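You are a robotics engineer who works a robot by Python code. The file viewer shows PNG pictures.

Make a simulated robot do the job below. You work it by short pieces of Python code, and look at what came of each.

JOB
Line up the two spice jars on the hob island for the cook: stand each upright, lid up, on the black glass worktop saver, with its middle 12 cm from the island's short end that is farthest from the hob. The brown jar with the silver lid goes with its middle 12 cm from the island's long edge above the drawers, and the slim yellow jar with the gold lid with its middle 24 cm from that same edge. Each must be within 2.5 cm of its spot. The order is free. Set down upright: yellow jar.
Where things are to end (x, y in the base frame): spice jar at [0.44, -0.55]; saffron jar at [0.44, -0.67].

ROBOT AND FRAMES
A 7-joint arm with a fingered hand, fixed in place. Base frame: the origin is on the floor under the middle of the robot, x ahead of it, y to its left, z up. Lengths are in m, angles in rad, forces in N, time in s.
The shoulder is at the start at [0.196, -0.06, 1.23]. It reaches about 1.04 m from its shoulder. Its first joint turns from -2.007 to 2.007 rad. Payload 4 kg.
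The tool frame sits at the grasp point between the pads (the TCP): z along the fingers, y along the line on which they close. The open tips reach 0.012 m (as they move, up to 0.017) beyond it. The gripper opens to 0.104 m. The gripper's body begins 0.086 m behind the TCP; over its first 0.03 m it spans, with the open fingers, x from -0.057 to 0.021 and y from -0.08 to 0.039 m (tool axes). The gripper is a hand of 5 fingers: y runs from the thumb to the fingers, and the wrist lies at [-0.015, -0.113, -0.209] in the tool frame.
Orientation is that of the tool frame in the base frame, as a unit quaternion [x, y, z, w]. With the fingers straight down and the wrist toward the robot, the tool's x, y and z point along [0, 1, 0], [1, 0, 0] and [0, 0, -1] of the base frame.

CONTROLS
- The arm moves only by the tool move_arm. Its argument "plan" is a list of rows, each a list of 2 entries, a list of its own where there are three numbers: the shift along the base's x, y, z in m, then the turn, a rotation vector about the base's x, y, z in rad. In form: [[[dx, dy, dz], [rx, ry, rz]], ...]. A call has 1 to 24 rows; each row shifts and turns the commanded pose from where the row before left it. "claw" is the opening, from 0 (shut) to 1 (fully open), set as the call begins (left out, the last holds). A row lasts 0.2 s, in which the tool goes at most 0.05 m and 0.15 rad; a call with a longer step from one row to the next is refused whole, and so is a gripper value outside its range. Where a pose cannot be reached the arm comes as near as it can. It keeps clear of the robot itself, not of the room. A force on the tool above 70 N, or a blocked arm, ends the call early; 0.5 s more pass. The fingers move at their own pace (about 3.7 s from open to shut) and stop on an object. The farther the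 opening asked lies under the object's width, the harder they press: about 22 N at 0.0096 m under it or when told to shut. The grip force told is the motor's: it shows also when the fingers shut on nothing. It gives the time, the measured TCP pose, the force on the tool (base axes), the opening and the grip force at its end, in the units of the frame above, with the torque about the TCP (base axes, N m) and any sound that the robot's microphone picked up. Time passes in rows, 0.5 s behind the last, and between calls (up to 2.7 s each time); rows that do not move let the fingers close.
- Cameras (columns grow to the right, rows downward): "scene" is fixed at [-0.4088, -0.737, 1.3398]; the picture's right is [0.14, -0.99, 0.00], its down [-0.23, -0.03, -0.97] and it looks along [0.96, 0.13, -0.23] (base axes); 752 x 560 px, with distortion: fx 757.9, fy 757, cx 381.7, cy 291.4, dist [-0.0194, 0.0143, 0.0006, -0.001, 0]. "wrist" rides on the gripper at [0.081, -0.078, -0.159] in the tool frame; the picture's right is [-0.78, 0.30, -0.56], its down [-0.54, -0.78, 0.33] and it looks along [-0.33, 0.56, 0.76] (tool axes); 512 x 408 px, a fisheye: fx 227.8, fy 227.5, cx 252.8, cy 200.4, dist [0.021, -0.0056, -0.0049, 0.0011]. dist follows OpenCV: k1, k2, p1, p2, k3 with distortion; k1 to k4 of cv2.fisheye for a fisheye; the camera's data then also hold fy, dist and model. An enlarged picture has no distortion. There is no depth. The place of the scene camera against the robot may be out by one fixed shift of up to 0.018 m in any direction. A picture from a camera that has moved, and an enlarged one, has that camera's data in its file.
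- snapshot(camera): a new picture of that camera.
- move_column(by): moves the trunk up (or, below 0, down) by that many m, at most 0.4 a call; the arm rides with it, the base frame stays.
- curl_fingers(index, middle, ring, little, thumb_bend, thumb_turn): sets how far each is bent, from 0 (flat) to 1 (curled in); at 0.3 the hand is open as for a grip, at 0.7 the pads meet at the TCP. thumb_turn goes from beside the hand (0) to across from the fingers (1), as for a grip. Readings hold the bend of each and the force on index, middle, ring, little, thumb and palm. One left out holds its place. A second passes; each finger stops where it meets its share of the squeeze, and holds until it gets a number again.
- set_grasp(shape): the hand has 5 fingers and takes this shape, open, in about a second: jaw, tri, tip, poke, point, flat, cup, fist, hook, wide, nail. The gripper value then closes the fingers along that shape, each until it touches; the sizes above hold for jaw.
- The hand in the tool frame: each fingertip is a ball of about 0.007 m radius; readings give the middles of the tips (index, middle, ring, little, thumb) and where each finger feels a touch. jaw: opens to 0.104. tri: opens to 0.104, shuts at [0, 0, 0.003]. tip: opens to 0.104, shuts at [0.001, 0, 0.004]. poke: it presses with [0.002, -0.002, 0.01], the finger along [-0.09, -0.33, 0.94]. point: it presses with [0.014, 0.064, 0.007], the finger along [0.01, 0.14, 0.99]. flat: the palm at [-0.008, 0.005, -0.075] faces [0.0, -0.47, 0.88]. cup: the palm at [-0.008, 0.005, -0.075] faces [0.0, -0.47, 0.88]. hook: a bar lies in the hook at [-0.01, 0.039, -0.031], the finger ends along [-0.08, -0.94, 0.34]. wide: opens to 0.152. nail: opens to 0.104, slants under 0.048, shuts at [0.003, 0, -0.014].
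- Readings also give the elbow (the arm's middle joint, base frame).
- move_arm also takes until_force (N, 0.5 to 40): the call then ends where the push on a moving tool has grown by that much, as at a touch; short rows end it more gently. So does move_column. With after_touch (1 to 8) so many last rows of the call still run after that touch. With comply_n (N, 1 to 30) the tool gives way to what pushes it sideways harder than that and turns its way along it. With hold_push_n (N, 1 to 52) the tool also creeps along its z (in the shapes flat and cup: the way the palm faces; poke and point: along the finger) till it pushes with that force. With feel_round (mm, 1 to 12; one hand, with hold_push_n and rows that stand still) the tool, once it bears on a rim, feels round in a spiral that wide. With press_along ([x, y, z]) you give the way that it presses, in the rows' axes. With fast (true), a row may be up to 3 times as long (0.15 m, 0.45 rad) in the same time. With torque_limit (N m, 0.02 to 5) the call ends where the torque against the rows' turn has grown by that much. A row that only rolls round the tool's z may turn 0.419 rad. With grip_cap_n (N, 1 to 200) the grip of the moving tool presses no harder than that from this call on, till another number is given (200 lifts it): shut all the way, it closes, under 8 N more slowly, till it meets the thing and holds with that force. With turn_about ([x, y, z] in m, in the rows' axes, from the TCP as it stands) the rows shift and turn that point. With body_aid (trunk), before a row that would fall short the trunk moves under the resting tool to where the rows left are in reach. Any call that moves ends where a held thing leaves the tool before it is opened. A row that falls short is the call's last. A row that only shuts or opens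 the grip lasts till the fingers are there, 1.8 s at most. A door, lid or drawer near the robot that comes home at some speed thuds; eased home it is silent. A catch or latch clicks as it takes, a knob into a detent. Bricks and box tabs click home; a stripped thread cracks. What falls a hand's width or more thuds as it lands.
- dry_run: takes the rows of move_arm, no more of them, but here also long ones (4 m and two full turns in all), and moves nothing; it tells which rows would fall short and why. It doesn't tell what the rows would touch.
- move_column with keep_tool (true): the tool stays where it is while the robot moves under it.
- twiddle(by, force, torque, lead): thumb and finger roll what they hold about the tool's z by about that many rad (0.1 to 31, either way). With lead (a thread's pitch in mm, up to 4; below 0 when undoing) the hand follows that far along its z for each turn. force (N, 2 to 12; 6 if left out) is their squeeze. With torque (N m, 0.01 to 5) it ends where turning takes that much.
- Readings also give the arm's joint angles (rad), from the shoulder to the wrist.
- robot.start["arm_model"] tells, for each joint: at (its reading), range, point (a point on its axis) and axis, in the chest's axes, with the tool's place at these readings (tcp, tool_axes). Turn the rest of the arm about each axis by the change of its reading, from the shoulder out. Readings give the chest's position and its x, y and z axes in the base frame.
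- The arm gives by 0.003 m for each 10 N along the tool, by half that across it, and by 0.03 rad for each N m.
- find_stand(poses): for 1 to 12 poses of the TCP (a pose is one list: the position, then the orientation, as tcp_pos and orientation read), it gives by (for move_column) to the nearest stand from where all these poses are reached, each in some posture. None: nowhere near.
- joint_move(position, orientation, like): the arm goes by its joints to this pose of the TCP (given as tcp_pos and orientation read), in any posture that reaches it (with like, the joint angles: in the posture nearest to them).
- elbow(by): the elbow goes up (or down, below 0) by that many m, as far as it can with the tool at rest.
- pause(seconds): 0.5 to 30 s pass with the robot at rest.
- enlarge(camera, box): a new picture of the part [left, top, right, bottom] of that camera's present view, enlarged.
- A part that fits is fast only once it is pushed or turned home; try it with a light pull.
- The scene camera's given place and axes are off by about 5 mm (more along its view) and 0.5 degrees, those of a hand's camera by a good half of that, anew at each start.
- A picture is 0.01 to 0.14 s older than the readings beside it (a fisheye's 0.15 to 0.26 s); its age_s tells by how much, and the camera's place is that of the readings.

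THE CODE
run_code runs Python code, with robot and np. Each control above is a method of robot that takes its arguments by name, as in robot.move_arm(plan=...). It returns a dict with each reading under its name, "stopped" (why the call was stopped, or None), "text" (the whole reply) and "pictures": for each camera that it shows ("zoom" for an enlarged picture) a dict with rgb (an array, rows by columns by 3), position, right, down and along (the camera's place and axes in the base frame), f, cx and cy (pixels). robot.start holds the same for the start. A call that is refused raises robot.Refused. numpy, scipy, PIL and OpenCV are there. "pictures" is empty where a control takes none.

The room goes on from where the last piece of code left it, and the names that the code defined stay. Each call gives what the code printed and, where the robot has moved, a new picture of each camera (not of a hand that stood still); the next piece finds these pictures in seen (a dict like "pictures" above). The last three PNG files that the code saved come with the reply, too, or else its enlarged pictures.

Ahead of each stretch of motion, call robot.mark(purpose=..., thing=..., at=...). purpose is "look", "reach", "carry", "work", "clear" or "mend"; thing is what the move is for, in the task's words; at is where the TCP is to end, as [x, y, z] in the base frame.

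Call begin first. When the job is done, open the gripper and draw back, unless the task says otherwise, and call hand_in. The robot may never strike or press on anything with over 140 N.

Request:
begin()

```text
The code runs in /workdir/runs/start0.
clock: 0.0
tcp_pos: [0.7118, -0.1944, 1.2449]
orientation: [0.708, 0.707, 0.0, -0.001]
wrist_force: [-0.3, 0.0, -0.7]
wrist_torque: [0.01, -0.02, -0.03]
grip_width: 0.1037
gripper_force: 0.0
shape: jaw
bend: [0.3, 0.3, 0.3, 0.3, 0.3, 0.97]
finger forces: [0.1, 0.0, 0.1, 0.0, 0.0, 0.0]
fingertips: [[0.0062, 0.0585, 0.0029], [-0.0111, 0.0589, 0.0048], [-0.0282, 0.0588, 0.0004], [-0.0426, 0.0572, -0.0198], [-0.0004, -0.0591, 0.0025]]
joint angles: [0.391, 0.141, 0.038, 2.054, 0.569, 0.387, -0.824]
elbow: [0.2894, -0.0932, 1.6458]
trunk travel left (down, up): [-0.765, 0.145]
chest position: [0.1962, -0.0001, 1.2296]
chest axes: [[1.0, 0.0004, -0.0007], [-0.0004, 1.0, 0.0004], [0.0007, -0.0004, 1.0]]
at 0 s; pictures: scene, wrist
```

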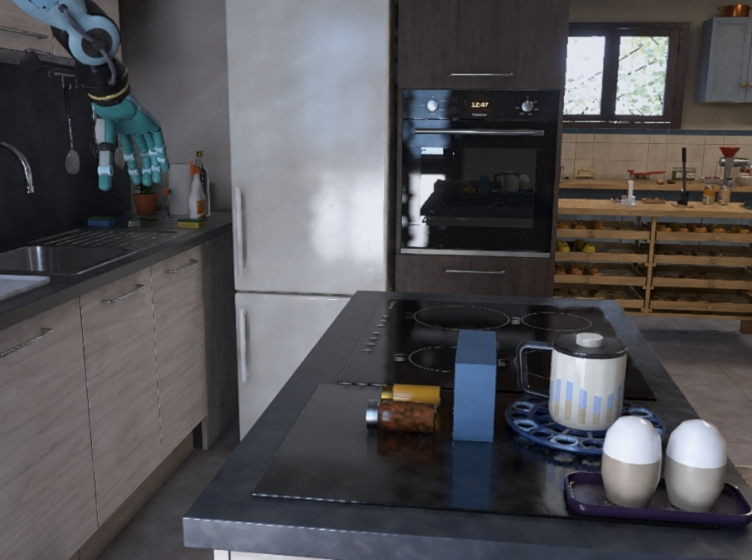

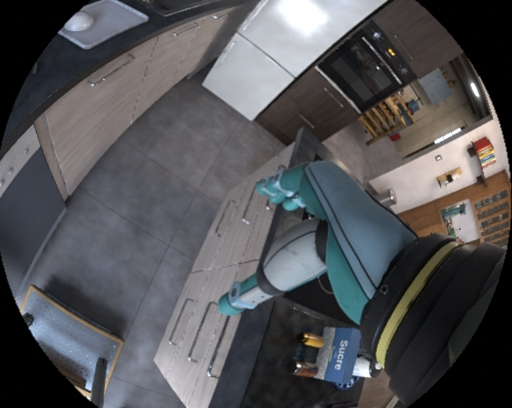

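```python
import json
print({k:(v if k not in('pictures',) else None) for k,v in robot.start.items()})
for c,p in robot.start['pictures'].items():
    print(c,{k:v for k,v in p.items() if k!='rgb'})
z1=robot.enlarge(camera='scene',box=[345,360,470,453])
z2=robot.enlarge(camera='scene',box=[170,280,752,560])
z3=robot.enlarge(camera='wrist',box=[270,315,370,395])
for z in (z1,z2,z3):
    print({k:(v if k!='rgb' else v.shape) for k,v in z['pictures']['zoom'].items()})
```

```text
{'stopped': None, 'text': 'clock: 0.0\ntcp_pos: [0.7118, -0.1944, 1.2449]\norientation: [0.708, 0.707, 0.0, -0.001]\nwrist_force: [-0.3, 0.0, -0.7]\nwrist_torque: [0.01, -0.02, -0.03]\ngrip_width: 0.1037\ngripper_force: 0.0\nshape: jaw\nbend: [0.3, 0.3, 0.3, 0.3, 0.3, 0.97]\nfinger forces: [0.1, 0.0, 0.1, 0.0, 0.0, 0.0]\nfingertips: [[0.0062, 0.0585, 0.0029], [-0.0111, 0.0589, 0.0048], [-0.0282, 0.0588, 0.0004], [-0.0426, 0.0572, -0.0198], [-0.0004, -0.0591, 0.0025]]\njoint angles: [0.391, 0.141, 0.038, 2.054, 0.569, 0.387, -0.824]\nelbow: [0.2894, -0.0932, 1.6458]\ntrunk travel left (down, up): [-0.765, 0.145]\nchest position: [0.1962, -0.0001, 1.2296]\nchest axes: [[1.0, 0.0004, -0.0007], [-0.0004, 1.0, 0.0004], [0.0007, -0.0004, 1.0]]', 'clock': 0.0, 'tcp_pos': [0.7118, -0.1944, 1.2449], 'orientation': [0.708, 0.707, 0.0, -0.001], 'wrist_force': [-0.3, 0.0, -0.7], 'wrist_torque': [0.01, -0.02, -0.03], 'grip_width': 0.1037, 'gripper_force': 0.0, 'shape': 'jaw', 'bend': [0.3, 0.3, 0.3, 0.3, 0.3, 0.97], 'finger forces': [0.1, 0.0, 0.1, 0.0, 0.0, 0.0], 'fingertips': [[0.0062, 0.0585, 0.0029], [-0.0111, 0.0589, 0.0048], [-0.0282, 0.0588, 0.0004], [-0.0426, 0.0572, -0.0198], [-0.0004, -0.0591, 0.0025]], 'joint angles': [0.391, 0.141, 0.038, 2.054, 0.569, 0.387, -0.824], 'elbow': [0.2894, -0.0932, 1.6458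], 'trunk travel left (down, up)': [-0.765, 0.145], 'chest position': [0.1962, -0.0001, 1.2296], 'chest axes': [[1.0, 0.0004, -0.0007], [-0.0004, 1.0, 0.0004], [0.0007, -0.0004, 1.0]], 'pictures': None, 'arm_model': {'at': [0.3906, 0.14172, 0.03857, 2.0546, 0.56968, 0.38676, -0.82449], 'range': [[-1.95477, 1.95477], [-0.31416, 2.70526], [-2.56563, 2.56563], [0.03491, 2.56563], [-2.86234, 2.86234], [-2.00713, 2.00713], [-3.00197, 3.00197]], 'point': [[-0.0008, -0.0595, -0.0995], [-0.0009, -0.0595, 0.0005], [0.0156, -0.0663, 0.1265], [0.0914, -0.0958, 0.4147], [0.2051, -0.1373, 0.3768], [0.4, -0.2081, 0.2273], [0.4422, -0.2082, 0.1714]], 'axis': [[0.0007, -0.0004, -1.0], [0.3807, 0.9247, -0.0001], [0.1299, -0.0534, 0.9901], [0.345, 0.9386, 0.0053], [0.7624, -0.277, -0.5848], [0.5858, 0.6794, 0.4419], [0.6024, -0.0002, -0.7982]], 'slides': [False, False, False, False, False, False, False], 'tcp': [0.5136, -0.1932, 0.0181], 'tool_axes': [[-0.0004, 1.0, -0.0005], [1.0, 0.0004, 0.0007], [0.0007, -0.0005, -1.0]]}}
scene {'position': array([-0.4088, -0.737 ,  1.3398]), 'right': array([ 0.1383, -0.9904,  0.    ]), 'down': array([-0.2254, -0.0315, -0.9738]), 'along': array([ 0.9644,  0.1347, -0.2276]), 'f': 757.9, 'cx': 381.7, 'cy': 291.4, 'fy': 757.0, 'dist': array([-0.0194,  0.0143,  0.0006, -0.001 ,  0.    ]), 'model': 'radial', 'age_s': 0.037}
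wrist {'position': array([ 0.6321, -0.1128,  1.4044]), 'right': array([ 0.2975, -0.7758,  0.5565]), 'down': array([-0.7769, -0.5355, -0.3312]), 'along': array([ 0.555 , -0.3338, -0.762 ]), 'f': 227.8, 'cx': 252.8, 'cy': 200.4, 'fy': 227.5, 'dist': array([ 0.021 , -0.0056, -0.0049,  0.0011]), 'model': 'fisheye', 'age_s': 0.219}
{'position': array([-0.4088, -0.737 ,  1.3398]), 'right': array([ 0.1383, -0.9904,  0.    ]), 'down': array([-0.2254, -0.0315, -0.9738]), 'along': array([ 0.9644,  0.1347, -0.2276]), 'f': 4552.5, 'cx': 220.5, 'cy': -412.3, 'age_s': 0.037, 'rgb': (561, 752, 3)}
{'position': array([-0.4088, -0.737 ,  1.3398]), 'right': array([ 0.1383, -0.9904,  0.    ]), 'down': array([-0.2254, -0.0315, -0.9738]), 'along': array([ 0.9644,  0.1347, -0.2276]), 'f': 974.6, 'cx': 272.6, 'cy': 181.1, 'age_s': 0.037, 'rgb': (561, 752, 3)}
{'position': array([ 0.6321, -0.1128,  1.4044]), 'right': array([ 0.2975, -0.7758,  0.5565]), 'down': array([-0.7769, -0.5355, -0.3312]), 'along': array([ 0.555 , -0.3338, -0.762 ]), 'f': 685.2, 'cx': -39.6, 'cy': -376.4, 'age_s': 0.219, 'rgb': (512, 512, 3)}
at 0 s; pictures: 002_zoom.png, 003_zoom.png, 004_zoom.png
```

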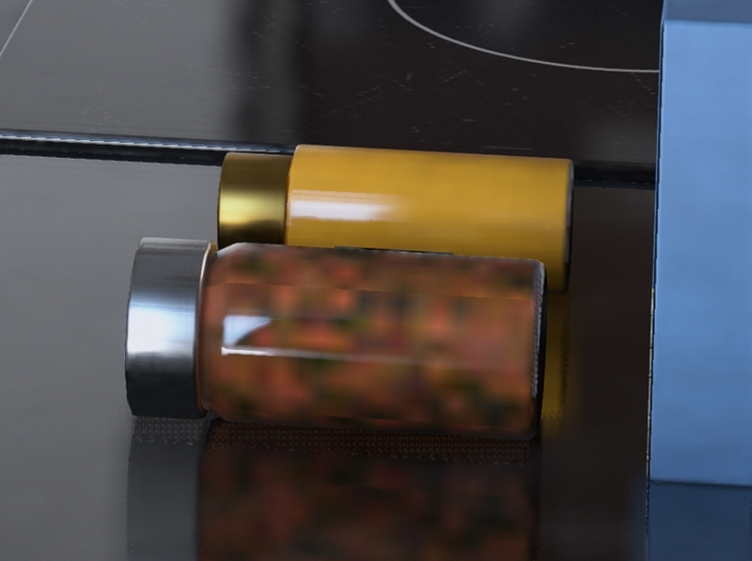

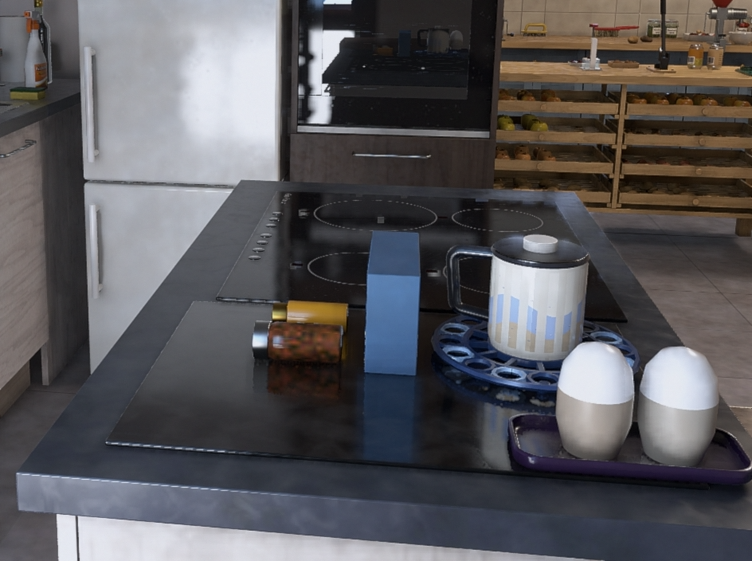

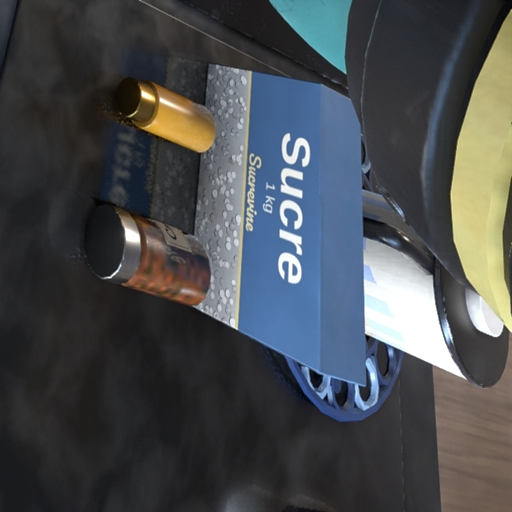

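```python
import cv2
from PIL import Image
from scipy.spatial.transform import Rotation as R
np.set_printoptions(precision=4,suppress=True,linewidth=160)
def ray(p,u,v):
    if p.get('model')=='fisheye':
        K=np.array([[p['f'],0,p['cx']],[0,p['fy'],p['cy']],[0,0,1.]])
        x,y=cv2.fisheye.undistortPoints(np.array([[[u,v]]],float),K,np.array(p['dist'],float))[0,0]
    elif p.get('model')=='radial':
        K=np.array([[p['f'],0,p['cx']],[0,p['fy'],p['cy']],[0,0,1.]])
        x,y=cv2.undistortPoints(np.array([[[u,v]]],float),K,np.array(p['dist'],float))[0,0]
    else:
        x,y=(u-p['cx'])/p['f'],(v-p['cy'])/p['f']
    d=x*np.array(p['right'])+y*np.array(p['down'])+np.array(p['along'])
    return np.array(p['position']),d/np.linalg.norm(d)
def proj(p,X):
    X=np.atleast_2d(X)-p['position']
    c=np.stack([X@p['right'],X@p['down'],X@p['along']],1)
    if p.get('model')=='fisheye':
        K=np.array([[p['f'],0,p['cx']],[0,p['fy'],p['cy']],[0,0,1.]])
        return cv2.fisheye.projectPoints(c[None],np.zeros(3),np.zeros(3),K,np.array(p['dist'],float))[0][0]
    if p.get('model')=='radial':
        K=np.array([[p['f'],0,p['cx']],[0,p['fy'],p['cy']],[0,0,1.]])
        return cv2.projectPoints(c,np.zeros(3),np.zeros(3),K,np.array(p['dist'],float))[0][:,0]
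    return np.stack([p['f']*c[:,0]/c[:,2]+p['cx'],p['f']*c[:,1]/c[:,2]+p['cy']],1)
def onz(p,u,v,z):
    o,d=ray(p,u,v);return o+d*(z-o[2])/d[2]
def tri(rs):
    A=np.zeros((3,3));b=np.zeros(3)
    for o,d in rs:
        M=np.eye(3)-np.outer(d,d);A+=M;b+=M@o
    X=np.linalg.solve(A,b)
    return X,[float(np.linalg.norm(np.cross(X-o,d))) for o,d in rs]
Z1,Z2,Z3=[z['pictures']['zoom'] for z in (z1,z2,z3)]
S0,W0=robot.start['pictures']['scene'],robot.start['pictures']['wrist']
print('box bottom near-left',tri([ray(Z2,364.5,372),ray(Z3,194,308)]))
print('box top near-left',tri([ray(Z2,367,274),ray(Z3,320,370)]))
print('box top near-right',tri([ray(Z2,420,276),ray(Z3,366,385)]))
print('box top far-left',tri([ray(Z2,371.5,231),ray(Z3,322,84)]))
print('brown lid',tri([ray(Z1,130,328),ray(Z3,103,241)]))
print('yellow lid',tri([ray(Z1,220,207),ray(Z3,127,98)]))
z4=robot.enlarge(camera='wrist',box=[140,250,330,408]);Z4=z4['pictures']['zoom']
z5=robot.enlarge(camera='scene',box=[170,440,330,560]);Z5=z5['pictures']['zoom']
z6=robot.enlarge(camera='scene',box=[0,0,280,210]);Z6=z6['pictures']['zoom']
```

```text
box bottom near-left (array([ 0.5641, -0.7082,  0.9147]), [0.012645540789754665, 0.01264554078975453])
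box top near-left (array([ 0.5682, -0.7058,  1.0213]), [0.00986539774493024, 0.009865397744930157])
box top near-right (array([ 0.5677, -0.7599,  1.0212]), [0.008983910411434372, 0.008983910411433978])
box top far-left (array([ 0.732 , -0.7038,  1.0221]), [0.010642741532303743, 0.010642741532303423])
brown lid (array([ 0.587 , -0.5847,  0.9337]), [0.011570565946343928, 0.011570565946344032])
yellow lid (array([ 0.6769, -0.5927,  0.9302]), [0.011010783675309088, 0.011010783675309194])
at 0 s; pictures: 005_zoom.png, 006_zoom.png, 007_zoom.png
```

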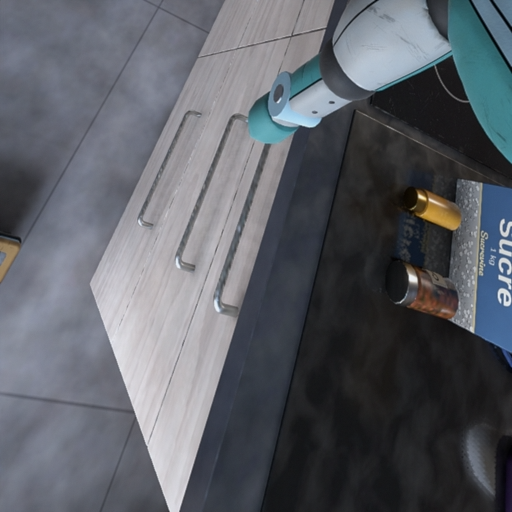

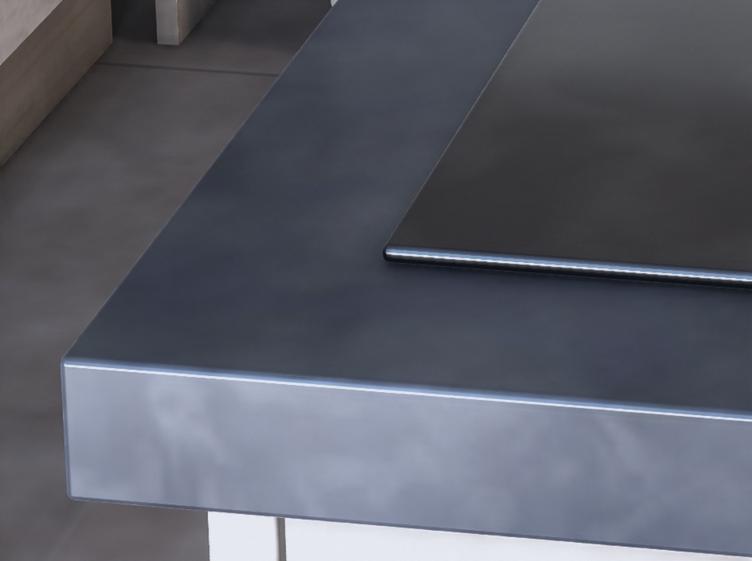

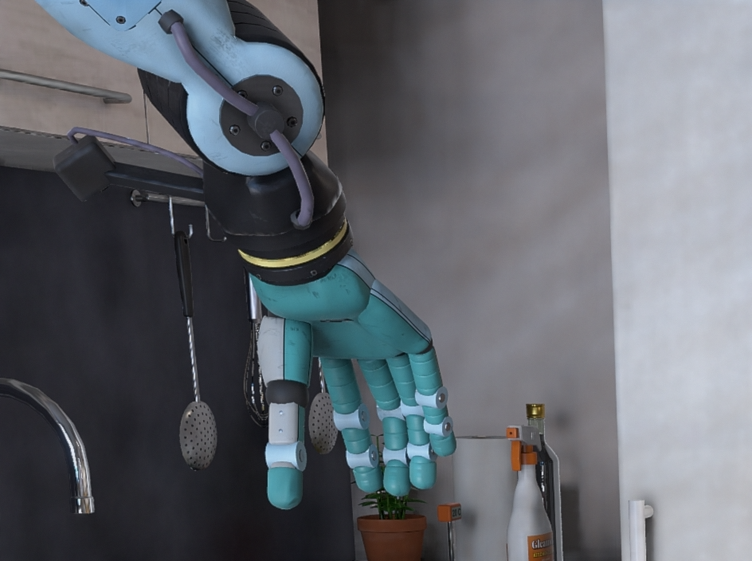

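```python
st=robot.start
def tips(r):
    return np.array(r['tcp_pos'])+R.from_quat(r['orientation']).apply(r['fingertips'])
T=tips(st);print(T);print(proj(Z6,T)); print(proj(Z4,T)); print(proj(Z6,W0['position']))
def over(p,pts,name,scale=1,lines=()):
    im=np.ascontiguousarray(p['rgb']).copy()
    if scale!=1: im=cv2.resize(im,None,fx=scale,fy=scale,interpolation=cv2.INTER_CUBIC)
    if len(pts):
      for u,v in proj(p,np.array(pts)):
        cv2.circle(im,(int(round((u+.5)*scale-.5)),int(round((v+.5)*scale-.5))),2,(255,0,0),-1)
    for L in lines:
        q=((proj(p,np.array(L))+.5)*scale-.5).round().astype(np.int32)
        cv2.polylines(im,[q],False,(0,255,0),1)
    Image.fromarray(im).save(name)
z7=robot.enlarge(camera='scene',box=[70,120,195,213]);Z7=z7['pictures']['zoom']
over(Z7,T,'a.png'); print(proj(Z7,T))
z8=robot.enlarge(camera='wrist',box=[200,160,360,320]);Z8=z8['pictures']['zoom']
over(Z8,T,'b.png',2)
for z in (0.88,0.89,0.9,0.91,0.92):
    print(z,onz(Z5,63,358,z),onz(Z5,751,415,z),onz(Z5,337,0,z),onz(Z2,242,180,z))
```

```text
[[ 0.7703 -0.1883  1.2419]
 [ 0.7707 -0.2056  1.24  ]
 [ 0.7706 -0.2227  1.2444]
 [ 0.769  -0.2371  1.2646]
 [ 0.6527 -0.1947  1.2425]]
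[[399.0341 471.0462]
 [426.2467 474.4694]
 [452.2418 467.595 ]
 [471.6256 434.5838]
 [318.0366 486.7364]]
[[ 329.5083 -100.155 ]
 [ 350.24    -83.0215]
 [ 376.3453  -69.7836]
 [ 418.5396  -65.3711]
 [ 263.0899  122.8635]]
[[131.3022 183.5595]]
[[470.8918 340.2967]
 [532.4461 348.04  ]
 [591.2466 332.4901]
 [635.0923 257.8196]
 [287.6773 375.7875]]
0.88 [ 0.3557 -0.3947  0.88  ] [ 0.3532 -0.5718  0.88  ] [ 0.5731 -0.3948  0.88  ] [ 1.5406 -0.4004  0.88  ]
0.89 [ 0.3391 -0.4021  0.89  ] [ 0.3367 -0.5754  0.89  ] [ 0.5518 -0.4023  0.89  ] [ 1.4982 -0.4077  0.89  ]
0.9 [ 0.3224 -0.4095  0.9   ] [ 0.3201 -0.579   0.9   ] [ 0.5304 -0.4097  0.9   ] [ 1.4559 -0.415   0.9   ]
0.91 [ 0.3058 -0.417   0.91  ] [ 0.3035 -0.5826  0.91  ] [ 0.509  -0.4171  0.91  ] [ 1.4135 -0.4223  0.91  ]
0.92 [ 0.2892 -0.4244  0.92  ] [ 0.287  -0.5862  0.92  ] [ 0.4877 -0.4246  0.92  ] [ 1.3711 -0.4296  0.92  ]
at 0 s; pictures: a.png, b.png
```

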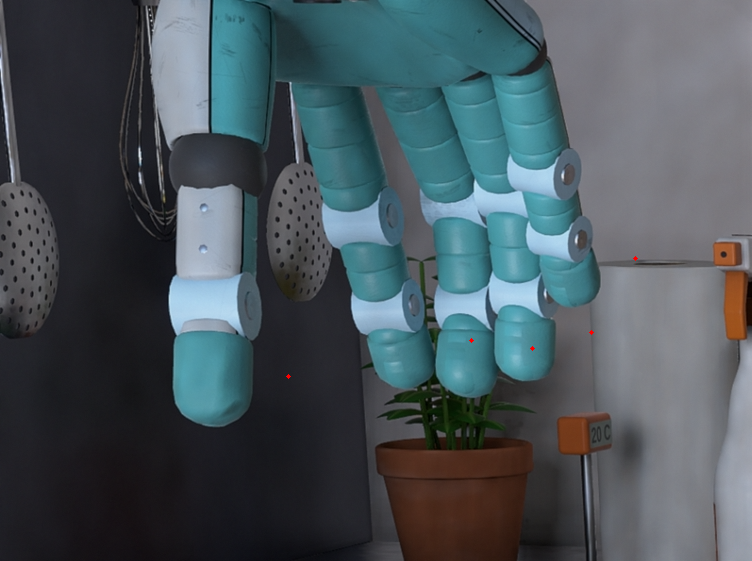

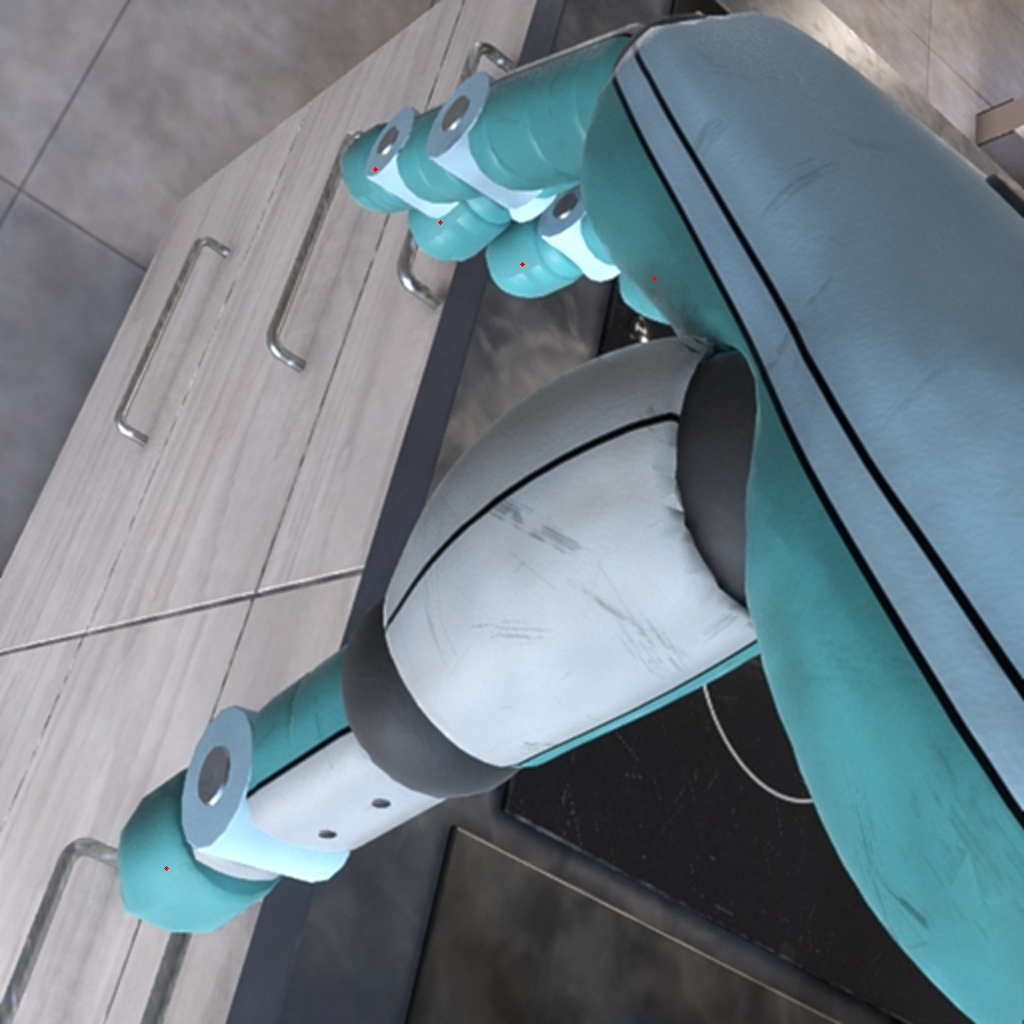

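```python
from scipy.optimize import least_squares
def adj(p,x):
    q=dict(p);Rr=R.from_rotvec(x[3:6])
    q['position']=np.array(p['position'])+x[:3]
    for k in('right','down','along'):q[k]=Rr.apply(p[k])
    return q
tipobs=np.array([[402,358],[466,367],[525,352],[573,280],[212,393]])
pairs=[(Z2,364.5,372,Z3,194,308),(Z2,367,274,Z3,320,370),(Z2,420,276,Z3,366,385),(Z2,371.5,231,Z3,322,84),(Z1,130,328,Z3,103,241),(Z1,220,207,Z3,127,98),(Z2,193.5,301,Z4,356,110.5)]
def res(x):
    r=list(x[:3]/0.012)+list(x[3:6]/0.008)+list(x[6:9]/0.003)+list(x[9:12]/0.005)
    r+=list(((proj(adj(Z7,x),T)-tipobs)/6).ravel())
    for a,u,v,b,uu,vv in pairs:
        o1,d1=ray(adj(a,x),u,v);o2,d2=ray(adj(b,x[6:12]),uu,vv)
        n=np.cross(d1,d2);r.append((o1-o2)@n/np.linalg.norm(n)/0.002)
    zt=x[12]
    A=onz(adj(Z5,x),63,358,zt);B=onz(adj(Z5,x),751,415,zt);C=onz(adj(Z5,x),337,0,zt);D=onz(adj(Z2,x),242,180,zt)
    r+=[(A[0]-.32)/.004,(A[1]+.43)/.004,(B[0]-A[0])/.002,(D[1]-A[1])/.003]
    E=onz(adj(Z4,x[6:12]),181,511,zt);F=onz(adj(Z4,x[6:12]),293,140,zt)
    return np.array(r)
s=least_squares(res,np.r_[np.zeros(12),0.9]);XS=s.x[:6];XW=s.x[6:12];print(s.x,s.fun)
for a,u,v,b,uu,vv in pairs: print(tri([ray(adj(a,XS),u,v),ray(adj(b,XW),uu,vv)]))
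zt=s.x[12]
print(onz(adj(Z5,XS),63,358,zt), onz(adj(Z5,XS),387,250,zt+.005))
for uv in [(181,511),(293,140),(212,511),(310,140),(259,511),(356,110.5)]: print(onz(adj(Z4,XW),*uv,zt))
```

```text
[ 0.0102 -0.0114 -0.0007 -0.0069 -0.0076 -0.0015 -0.0008  0.0014 -0.0005  0.0026  0.002  -0.0009  0.9119] [ 0.8502 -0.9536 -0.0557 -0.8624 -0.9484 -0.1877 -0.2794  0.4536 -0.1697  0.5245  0.3933 -0.1797  0.3596  0.2184  0.0094  0.0973  0.0513  0.0673 -0.531
 -0.3924  0.1852  0.0923  1.303  -0.2501 -1.0309  0.3315  0.1346 -0.4759  0.3082  0.2154 -0.4916 -0.3224 -0.2424]
(array([ 0.5652, -0.7175,  0.9168]), [0.0013029633220054705, 0.0013029633220057433])
(array([ 0.5683, -0.7159,  1.0229]), [0.0002501264948647513, 0.00025012649486475376])
(array([ 0.5674, -0.7697,  1.0231]), [0.0010309126347958887, 0.0010309126347956804])
(array([ 0.7339, -0.7144,  1.0235]), [0.0003314661834924534, 0.00033146618349239385])
(array([ 0.5887, -0.594 ,  0.9351]), [0.0001345814006932261, 0.00013458140069315817])
(array([ 0.6793, -0.6024,  0.9315]), [0.0004758806596702039, 0.00047588065966982303])
(array([ 0.7553, -0.4908,  0.9145]), [0.0003081774661559724, 0.00030817746615592433])
[ 0.3209 -0.432   0.9119] [ 0.3743 -0.4944  0.9169]
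[ 0.393  -0.4069  0.9119]
[ 0.6887 -0.4069  0.9119]
[ 0.3938 -0.4374  0.9119]
[ 0.6967 -0.4315  0.9119]
[ 0.3952 -0.4875  0.9119]
[ 0.7562 -0.4932  0.9119]
at 0 s; pictures: none, as the robot has not moved
```

```python
def circ(c,a,r,n=40):
    a=np.array(a,float);a/=np.linalg.norm(a);e=np.cross(a,[0.3,0.1,1] if abs(a[2])<.9 else [1,0,0]);e/=np.linalg.norm(e);f=np.cross(a,e)
    t=np.linspace(0,2*np.pi,n);return np.array(c)+r*(np.outer(np.cos(t),e)+np.outer(np.sin(t),f))
def sil(p,u,v,c,a,r):
    o,d=ray(p,u,v);n=np.cross(d,a);return abs((o-c)@n)/np.linalg.norm(n)-r
def rim(p,u,v,c,a,r):
    o,d=ray(p,u,v);P=circ(c,a,r,721);return np.linalg.norm(np.cross(P-o,d),axis=1).min()
z9=robot.enlarge(camera='wrist',box=[282,325,340,383]);Z9=z9['pictures']['zoom']
over(Z9,[],'a.png',2)
over(Z1,[],'b.png',2)
```

```text
at 0 s; pictures: a.png, b.png
```

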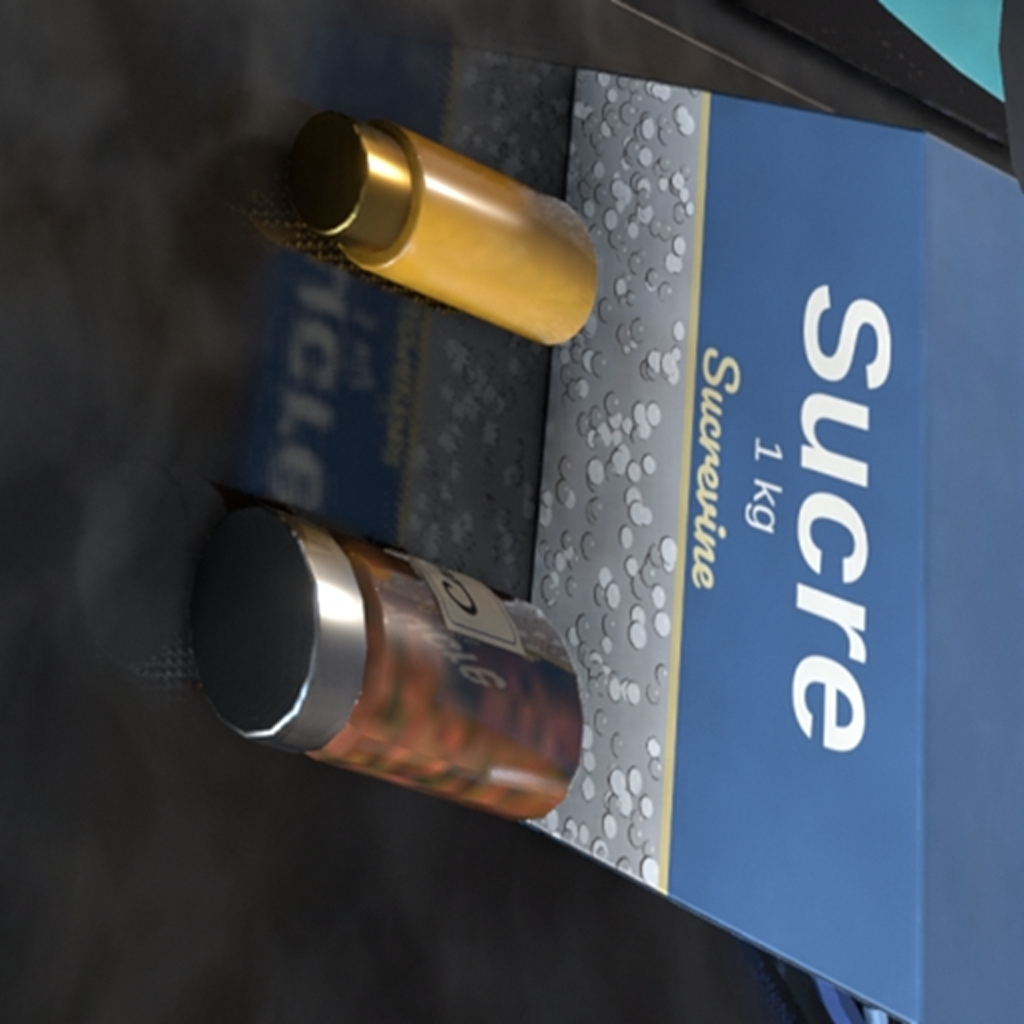

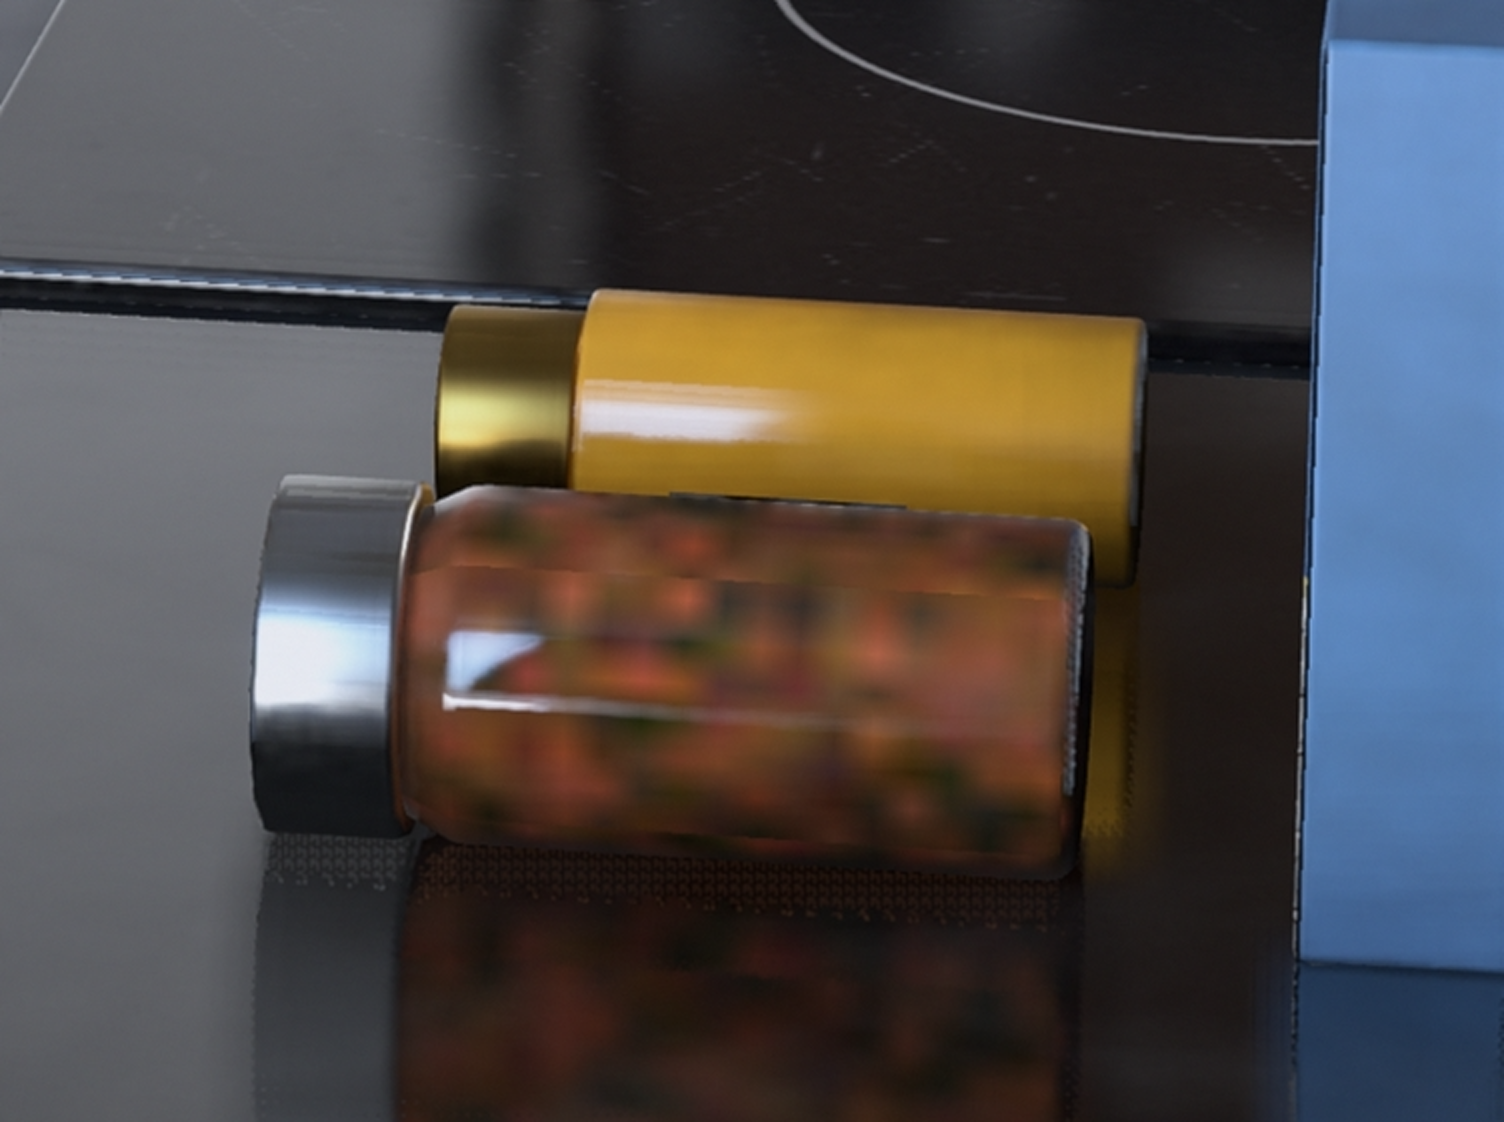

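```python
A1=adj(Z1,XS);A9=adj(Z9,XW);A2=adj(Z2,XS)
def fitjar(x0,silS,silW,lidS,lidW,botS,botW):
    def f(x):
        c=x[:3];a=np.array([np.sin(x[3]),np.cos(x[3]),0]);L,r,rl=x[4:7];o=[]
        for p,P in((A1,silS),(A9,silW)):o+=[sil(p,u/2,v/2,c,a,r) for u,v in P]
        for p,P in((A1,lidS),(A9,lidW)):o+=[rim(p,u/2,v/2,c+a*L/2,a,rl) for u,v in P]
        for p,P in((A1,botS),(A9,botW)):o+=[rim(p,u/2,v/2,c-a*L/2,a,r-.0005) for u,v in P]
        return np.array(o)*1000
    s=least_squares(f,x0,diff_step=1e-4,x_scale=.01);print(s.x,s.fun.round(1));return s.x
JB=fitjar([.588,-.642,.936,0.01,.097,.021,.02],[(500,486),(1060,519),(470,842),(1050,879)],[(320,759),(510,817),(350,537),(520,600)],[(250,700),(285,478),(265,825)],[(192,610),(255,505),(316,620),(255,737)],[(1094,600),(1085,780)],[(582,720),(560,640),(565,795)])
JY=fitjar([.68,-.646,.932,0.01,.088,.017,.014],[(610,290),(1130,318),(1110,587)],[(400,124),(540,192),(370,272),(535,341)],[(436,430),(455,308)],[(290,175),(330,112),(366,170),(325,234)],[(1147,380),(1140,520)],[(597,275),(580,218),(580,330)])
print('box',[onz(A2,*uv,.916) for uv in[(364.5,372),(416,375)]],[onz(A2,*uv,1.023) for uv in[(367,274),(420,276),(371.5,231),(419,232)]])
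print('tray',[onz(A2,*uv,.93) for uv in[(510,420),(514,455),(750,475)]])
print('egg',onz(A2,592,450,.92),'trivet',onz(A2,432,345,.93),onz(A2,540,393,.93),'pot',onz(A2,535,345,.935))
```

```text
[ 0.5893 -0.6423  0.935   0.0053  0.0936  0.0202  0.0201] [ 0.8  0.8 -0.  -0.1  0.4  0.1  0.2  0.1  0.4  0.3  0.3  0.2  0.1  0.6  0.4  0.8  0.6  1.1  0.8  0.7]
[ 0.6803 -0.647   0.9312  0.0052  0.0868  0.0167  0.0134] [ 0.3  0.4 -0.4  0.4 -0.3  0.4  0.   0.3  0.3  0.   0.   0.6  0.2  0.4  0.3  0.7  0.2  0.3]
box [array([ 0.5644, -0.7167,  0.916 ]), array([ 0.5651, -0.7705,  0.916 ])] [array([ 0.5685, -0.716 ,  1.023 ]), array([ 0.5707, -0.7703,  1.023 ]), array([ 0.7346, -0.7142,  1.023 ]), array([ 0.7395, -0.7707,  1.023 ])]
tray [array([ 0.446 , -0.8546,  0.93  ]), array([ 0.3801, -0.8515,  0.93  ]), array([ 0.3754, -1.0404,  0.93  ])]
egg [ 0.4187 -0.9232  0.92  ] trivet [ 0.6159 -0.7875  0.93  ] [ 0.5091 -0.8892  0.93  ] pot [ 0.621  -0.8976  0.935 ]
at 0 s; pictures: none, as the robot has not moved
```

```python
TH=np.radians(30)
R0=R.from_matrix(np.array([[0,1,0],[1,0,0],[0,0,-1.]]).T)
RG=R.from_rotvec([-TH,0,0])*R0
def RP(yaw): return R.from_rotvec([0,0,np.radians(yaw)])*R.from_rotvec([np.pi/2,0,0])*RG
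def rows(poses):
    return [[list(map(float,np.array(b[0])-np.array(a[0]))),list(map(float,(b[1]*a[1].inv()).as_rotvec()))] for a,b in zip(poses[:-1],poses[1:])]
cur=(np.array(st['tcp_pos']),R.from_quat(st['orientation']))
g=np.array([.680,-.636,.938]);zt_=RG.apply([0,0,1])
for yaw in(-80,-100,-120,-140):
    P=[cur,(g-.09*zt_,RG),(g,RG),(g+[0,.03,.1],RG),(np.array([.44,-.67,1.03]),RP(yaw)),(np.array([.44,-.67,.967]),RP(yaw))]
    d=robot.dry_run(plan=rows(P));print(yaw,np.degrees((RP(yaw)*RG.inv()).magnitude()),P[-1][0]+RP(yaw).apply([-.015,-.113,-.209]),d['text'])
```

```text
-80 114.40449733788563 [ 0.2347 -0.5914  1.0585] every row is in reach
fingertips at the last pose, as now bent (base frame): [[0.454, -0.725, 0.973], [0.447, -0.728, 0.958], [0.435, -0.73, 0.945], [0.411, -0.732, 0.941], [0.43, -0.611, 0.968]]
-100 125.93195832035029 [ 0.274  -0.526   1.0585] every row is in reach
fingertips at the last pose, as now bent (base frame): [[0.434, -0.727, 0.973], [0.427, -0.727, 0.958], [0.415, -0.725, 0.945], [0.391, -0.719, 0.941], [0.451, -0.612, 0.968]]
-120 138.59037789072912 [ 0.3333 -0.4779  1.0585] every row is in reach
fingertips at the last pose, as now bent (base frame): [[0.415, -0.722, 0.973], [0.408, -0.719, 0.958], [0.397, -0.713, 0.945], [0.377, -0.7, 0.941], [0.47, -0.619, 0.968]]
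-140 152.00910928221717 [ 0.4054 -0.453   1.0585] every row is in reach
fingertips at the last pose, as now bent (base frame): [[0.398, -0.711, 0.973], [0.392, -0.706, 0.958], [0.385, -0.697, 0.945], [0.371, -0.677, 0.941], [0.485, -0.633, 0.968]]
at 0 s; pictures: scene, wrist
```

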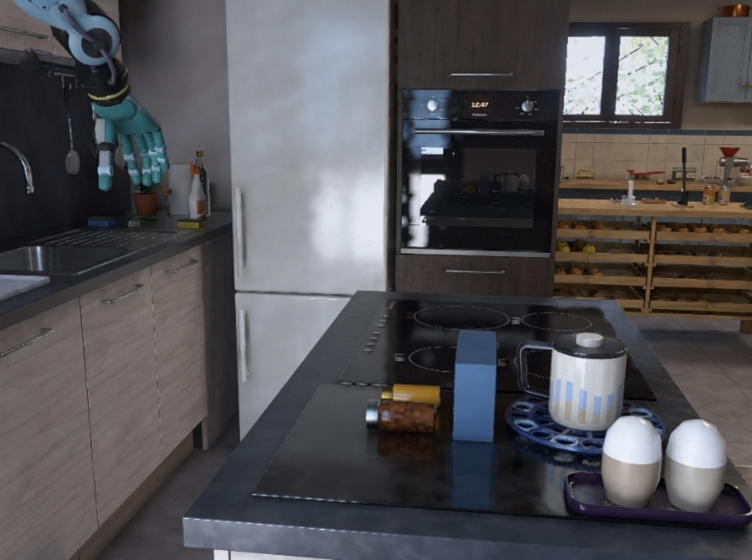

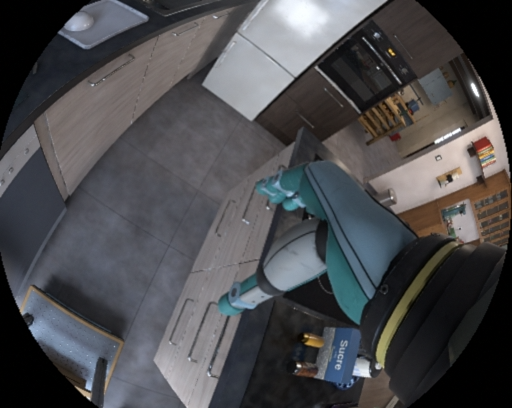

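```python
am=st['arm_model'];q0=np.array(am['at']);PT=np.array(am['point']);AX=np.array(am['axis']);CH=np.array(st['chest position']);RNG=np.array(am['range'])
def fk(q):
    Rm=np.eye(3);t=np.zeros(3);pts=[]
    for i in range(7):
        pts.append(Rm@PT[i]+t+CH)
        Ri=R.from_rotvec(AX[i]*(q[i]-q0[i])).as_matrix()
        t=t+Rm@(PT[i]-Ri@PT[i]);Rm=Rm@Ri
    return Rm@np.array(am['tcp'])+t+CH,R.from_matrix(Rm@np.array(am['tool_axes']).T),np.array(pts)
def ik(q,p,Rt):
    f=lambda x:np.r_[(fk(x)[0]-p)*100,(fk(x)[1]*Rt.inv()).as_rotvec()*30,(x-q)*.3]
    return least_squares(f,q,bounds=(RNG[:,0],RNG[:,1])).x
def follow(q,P):
    for a,b in zip(P[:-1],P[1:]):
        rv=(b[1]*a[1].inv()).as_rotvec()
        for t in np.linspace(0,1,7)[1:]: q=ik(q,a[0]+(b[0]-a[0])*t,R.from_rotvec(rv*t)*a[1])
        print(q.round(2),'elbow',fk(q)[2][3].round(2),'w',fk(q)[2][5].round(2))
for yaw in(-90,-110,-130):
    print(yaw);follow(q0,[cur,(g,RG),(g+[0,.03,.1],RG),(np.array([.44,-.67,.967]),RP(yaw)),(np.array([.44,-.55,.967]),RP(yaw))])
```

```text
-90
[ 1.27  1.09  0.53  1.59  0.27 -0.19 -1.64] elbow [ 0.33 -0.43  1.4 ] w [ 0.57 -0.54  1.13]
[ 1.23  0.85  0.49  1.71  0.37 -0.12 -1.59] elbow [ 0.33 -0.37  1.48] w [ 0.57 -0.51  1.23]
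[ 1.95  1.17  0.62  1.91 -0.8  -0.63  0.92] elbow [ 0.07 -0.44  1.37] w [ 0.25 -0.56  1.06]
[ 1.95  1.1   0.56  2.25 -0.64 -0.9   0.71] elbow [ 0.07 -0.43  1.39] w [ 0.25 -0.44  1.06]
-110
[ 1.27  1.09  0.53  1.59  0.27 -0.19 -1.64] elbow [ 0.33 -0.43  1.4 ] w [ 0.57 -0.54  1.13]
[ 1.23  0.85  0.49  1.71  0.37 -0.12 -1.59] elbow [ 0.33 -0.37  1.48] w [ 0.57 -0.51  1.23]
[ 1.95  1.21  0.74  2.06 -0.18 -0.91  0.49] elbow [ 0.07 -0.45  1.35] w [ 0.3  -0.5   1.06]
[ 1.95  1.22  0.71  2.37 -0.17 -1.23  0.45] elbow [ 0.07 -0.45  1.35] w [ 0.3  -0.38  1.06]
-130
[ 1.27  1.09  0.53  1.59  0.27 -0.19 -1.64] elbow [ 0.33 -0.43  1.4 ] w [ 0.57 -0.54  1.13]
[ 1.23  0.85  0.49  1.71  0.37 -0.12 -1.59] elbow [ 0.33 -0.37  1.48] w [ 0.57 -0.51  1.23]
[ 1.95  1.38  0.94  2.1   0.17 -1.31  0.26] elbow [ 0.07 -0.46  1.29] w [ 0.37 -0.46  1.06]
[ 1.92  1.42  0.91  2.38  0.14 -1.65  0.31] elbow [ 0.08 -0.47  1.27] w [ 0.37 -0.34  1.06]
at 0 s; pictures: none, as the robot has not moved
```

```python
from scipy.interpolate import CubicSpline
CMD=[np.array(st['tcp_pos']),R.from_quat(st['orientation'])]
def bez(C,t):
    C=[np.array(c,float) for c in C]
    while len(C)>1:C=[a*(1-t)+b*t for a,b in zip(C[:-1],C[1:])]
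    return C[0]
def ease(t):return .35*t+.65*(t*t*(3-2*t))
def path(ctrl,Rt,n,r0=0,r1=1,start=None):
    p,Rc=start or CMD;rv=(Rt*Rc.inv()).as_rotvec();out=[]
    for t in np.linspace(0,1,n+1):
        out.append((bez([p]+list(ctrl),ease(t)),R.from_rotvec(rv*ease(np.clip((t-r0)/(r1-r0),0,1)))*Rc))
    return out
def show(r):
    for k in('stopped','clock','tcp_pos','orientation','wrist_force','wrist_torque','grip_width','gripper_force','bend','finger forces','fingertips','joint angles','elbow'):print(k,r.get(k))
def go(P,**kw):
    global last
    last=robot.move_arm(plan=rows(P),**kw)
    if last['stopped']: CMD[:]=[np.array(last['tcp_pos']),R.from_quat(last['orientation'])]
    else: CMD[:]=P[-1]
    print(last['text']);return last
ZT=RG.apply([0,0,1])
gY=np.array([.680,-.639,.932])-.009*ZT
pre=gY-.07*ZT
robot.mark(purpose='reach',thing='yellow jar',at=pre.tolist())
r=robot.set_grasp(shape='tri');print(r['fingertips'],r['bend'])
P=path([pre-.16*ZT,pre],RG,18,0,.85)
print(max(np.linalg.norm(x[0]) for x in rows(P)))
r=go(P,claw=.62)
```

```text
[[0.0079, 0.0578, 0.0028], [-0.0089, 0.0585, 0.0039], [-0.0253, -0.0079, -0.0506], [-0.0364, -0.0098, -0.0544], [-0.0004, -0.0591, 0.0025]] [0.31, 0.3, 0.92, 0.92, 0.3, 0.97]
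0.037965347472181665
clock: 5.7
tcp_pos: [0.679, -0.5996, 1.003]
orientation: [0.683, 0.683, -0.182, 0.183]
wrist_force: [-0.4, 0.7, -0.1]
wrist_torque: [0.03, 0.0, -0.01]
grip_width: 0.0665
gripper_force: 0.1
shape: tri
bend: [0.45, 0.45, 0.95, 0.96, 0.44, 0.99]
finger forces: [0.0, 0.1, 0.0, 0.1, 0.1, 0.1]
fingertips: [[0.0084, 0.0403, 0.0048], [-0.0094, 0.0398, 0.0042], [-0.0256, -0.0079, -0.0552], [-0.0358, -0.0088, -0.0612], [-0.0005, -0.0398, 0.003]]
joint angles: [1.323, 0.946, 0.635, 1.733, 0.585, -0.229, -1.918]
elbow: [0.3092, -0.4074, 1.4487]
joints allow a turn about the tool's z of: [6.283, -2.967]
trunk travel left (down, up): [-0.765, 0.145]
chest position: [0.1964, -0.0009, 1.228]
chest axes: [[1.0, 0.0, -0.0007], [0.0, 1.0, 0.0012], [0.0007, -0.0012, 1.0]]
at 6 s; pictures: scene, wrist
```

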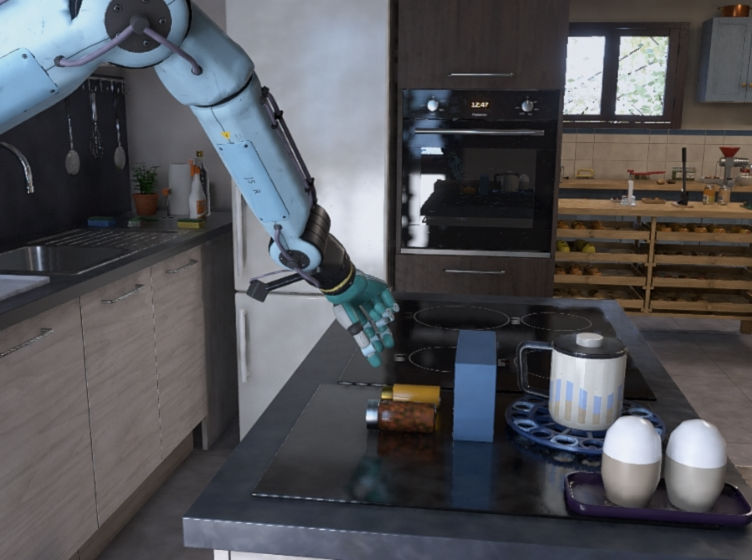

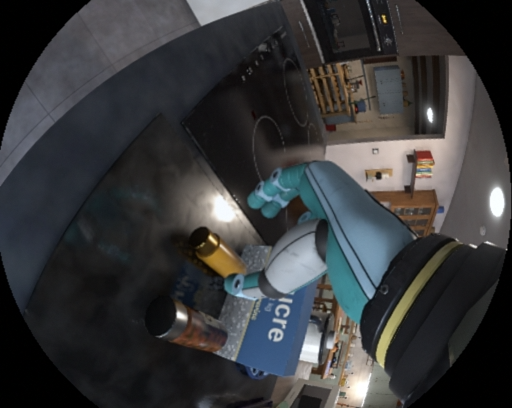

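```python
def jarlines(J,c=None,a=None):
    if c is None:c=J[:3];a=np.array([np.sin(J[3]),np.cos(J[3]),0])
    c=np.array(c);a=np.array(a,float)
    return [circ(c+a*J[4]/2,a,J[6]),circ(c-a*J[4]/2,a,J[5])]
Za=robot.enlarge(camera='wrist',box=[130,205,290,365])['pictures']['zoom']
Zb=robot.enlarge(camera='scene',box=[310,290,510,440])['pictures']['zoom']
over(Za,tips(r),'a.png',2,jarlines(JY)+jarlines(JB))
over(adj(Zb,XS),tips(r),'b.png',2,jarlines(JY)+jarlines(JB))
print(pre,tips(r),{k:v for k,v in Za.items() if k!='rgb'})
```

```text
[ 0.68   -0.5995  1.0004] [[ 0.7193 -0.5947  0.9947]
 [ 0.7188 -0.6098  1.0041]
 [ 0.671  -0.5943  1.0636]
 [ 0.6701 -0.6001  1.0739]
 [ 0.6392 -0.6015  1.0006]] {'position': array([ 0.5991, -0.4489,  1.1003]), 'right': array([ 0.2965, -0.3956,  0.8693]), 'down': array([-0.7758, -0.6307, -0.0224]), 'along': array([ 0.5571, -0.6677, -0.4939]), 'f': 525.3, 'cx': 398.1, 'cy': -10.8, 'age_s': 0.197}
at 6 s; pictures: a.png, b.png
```

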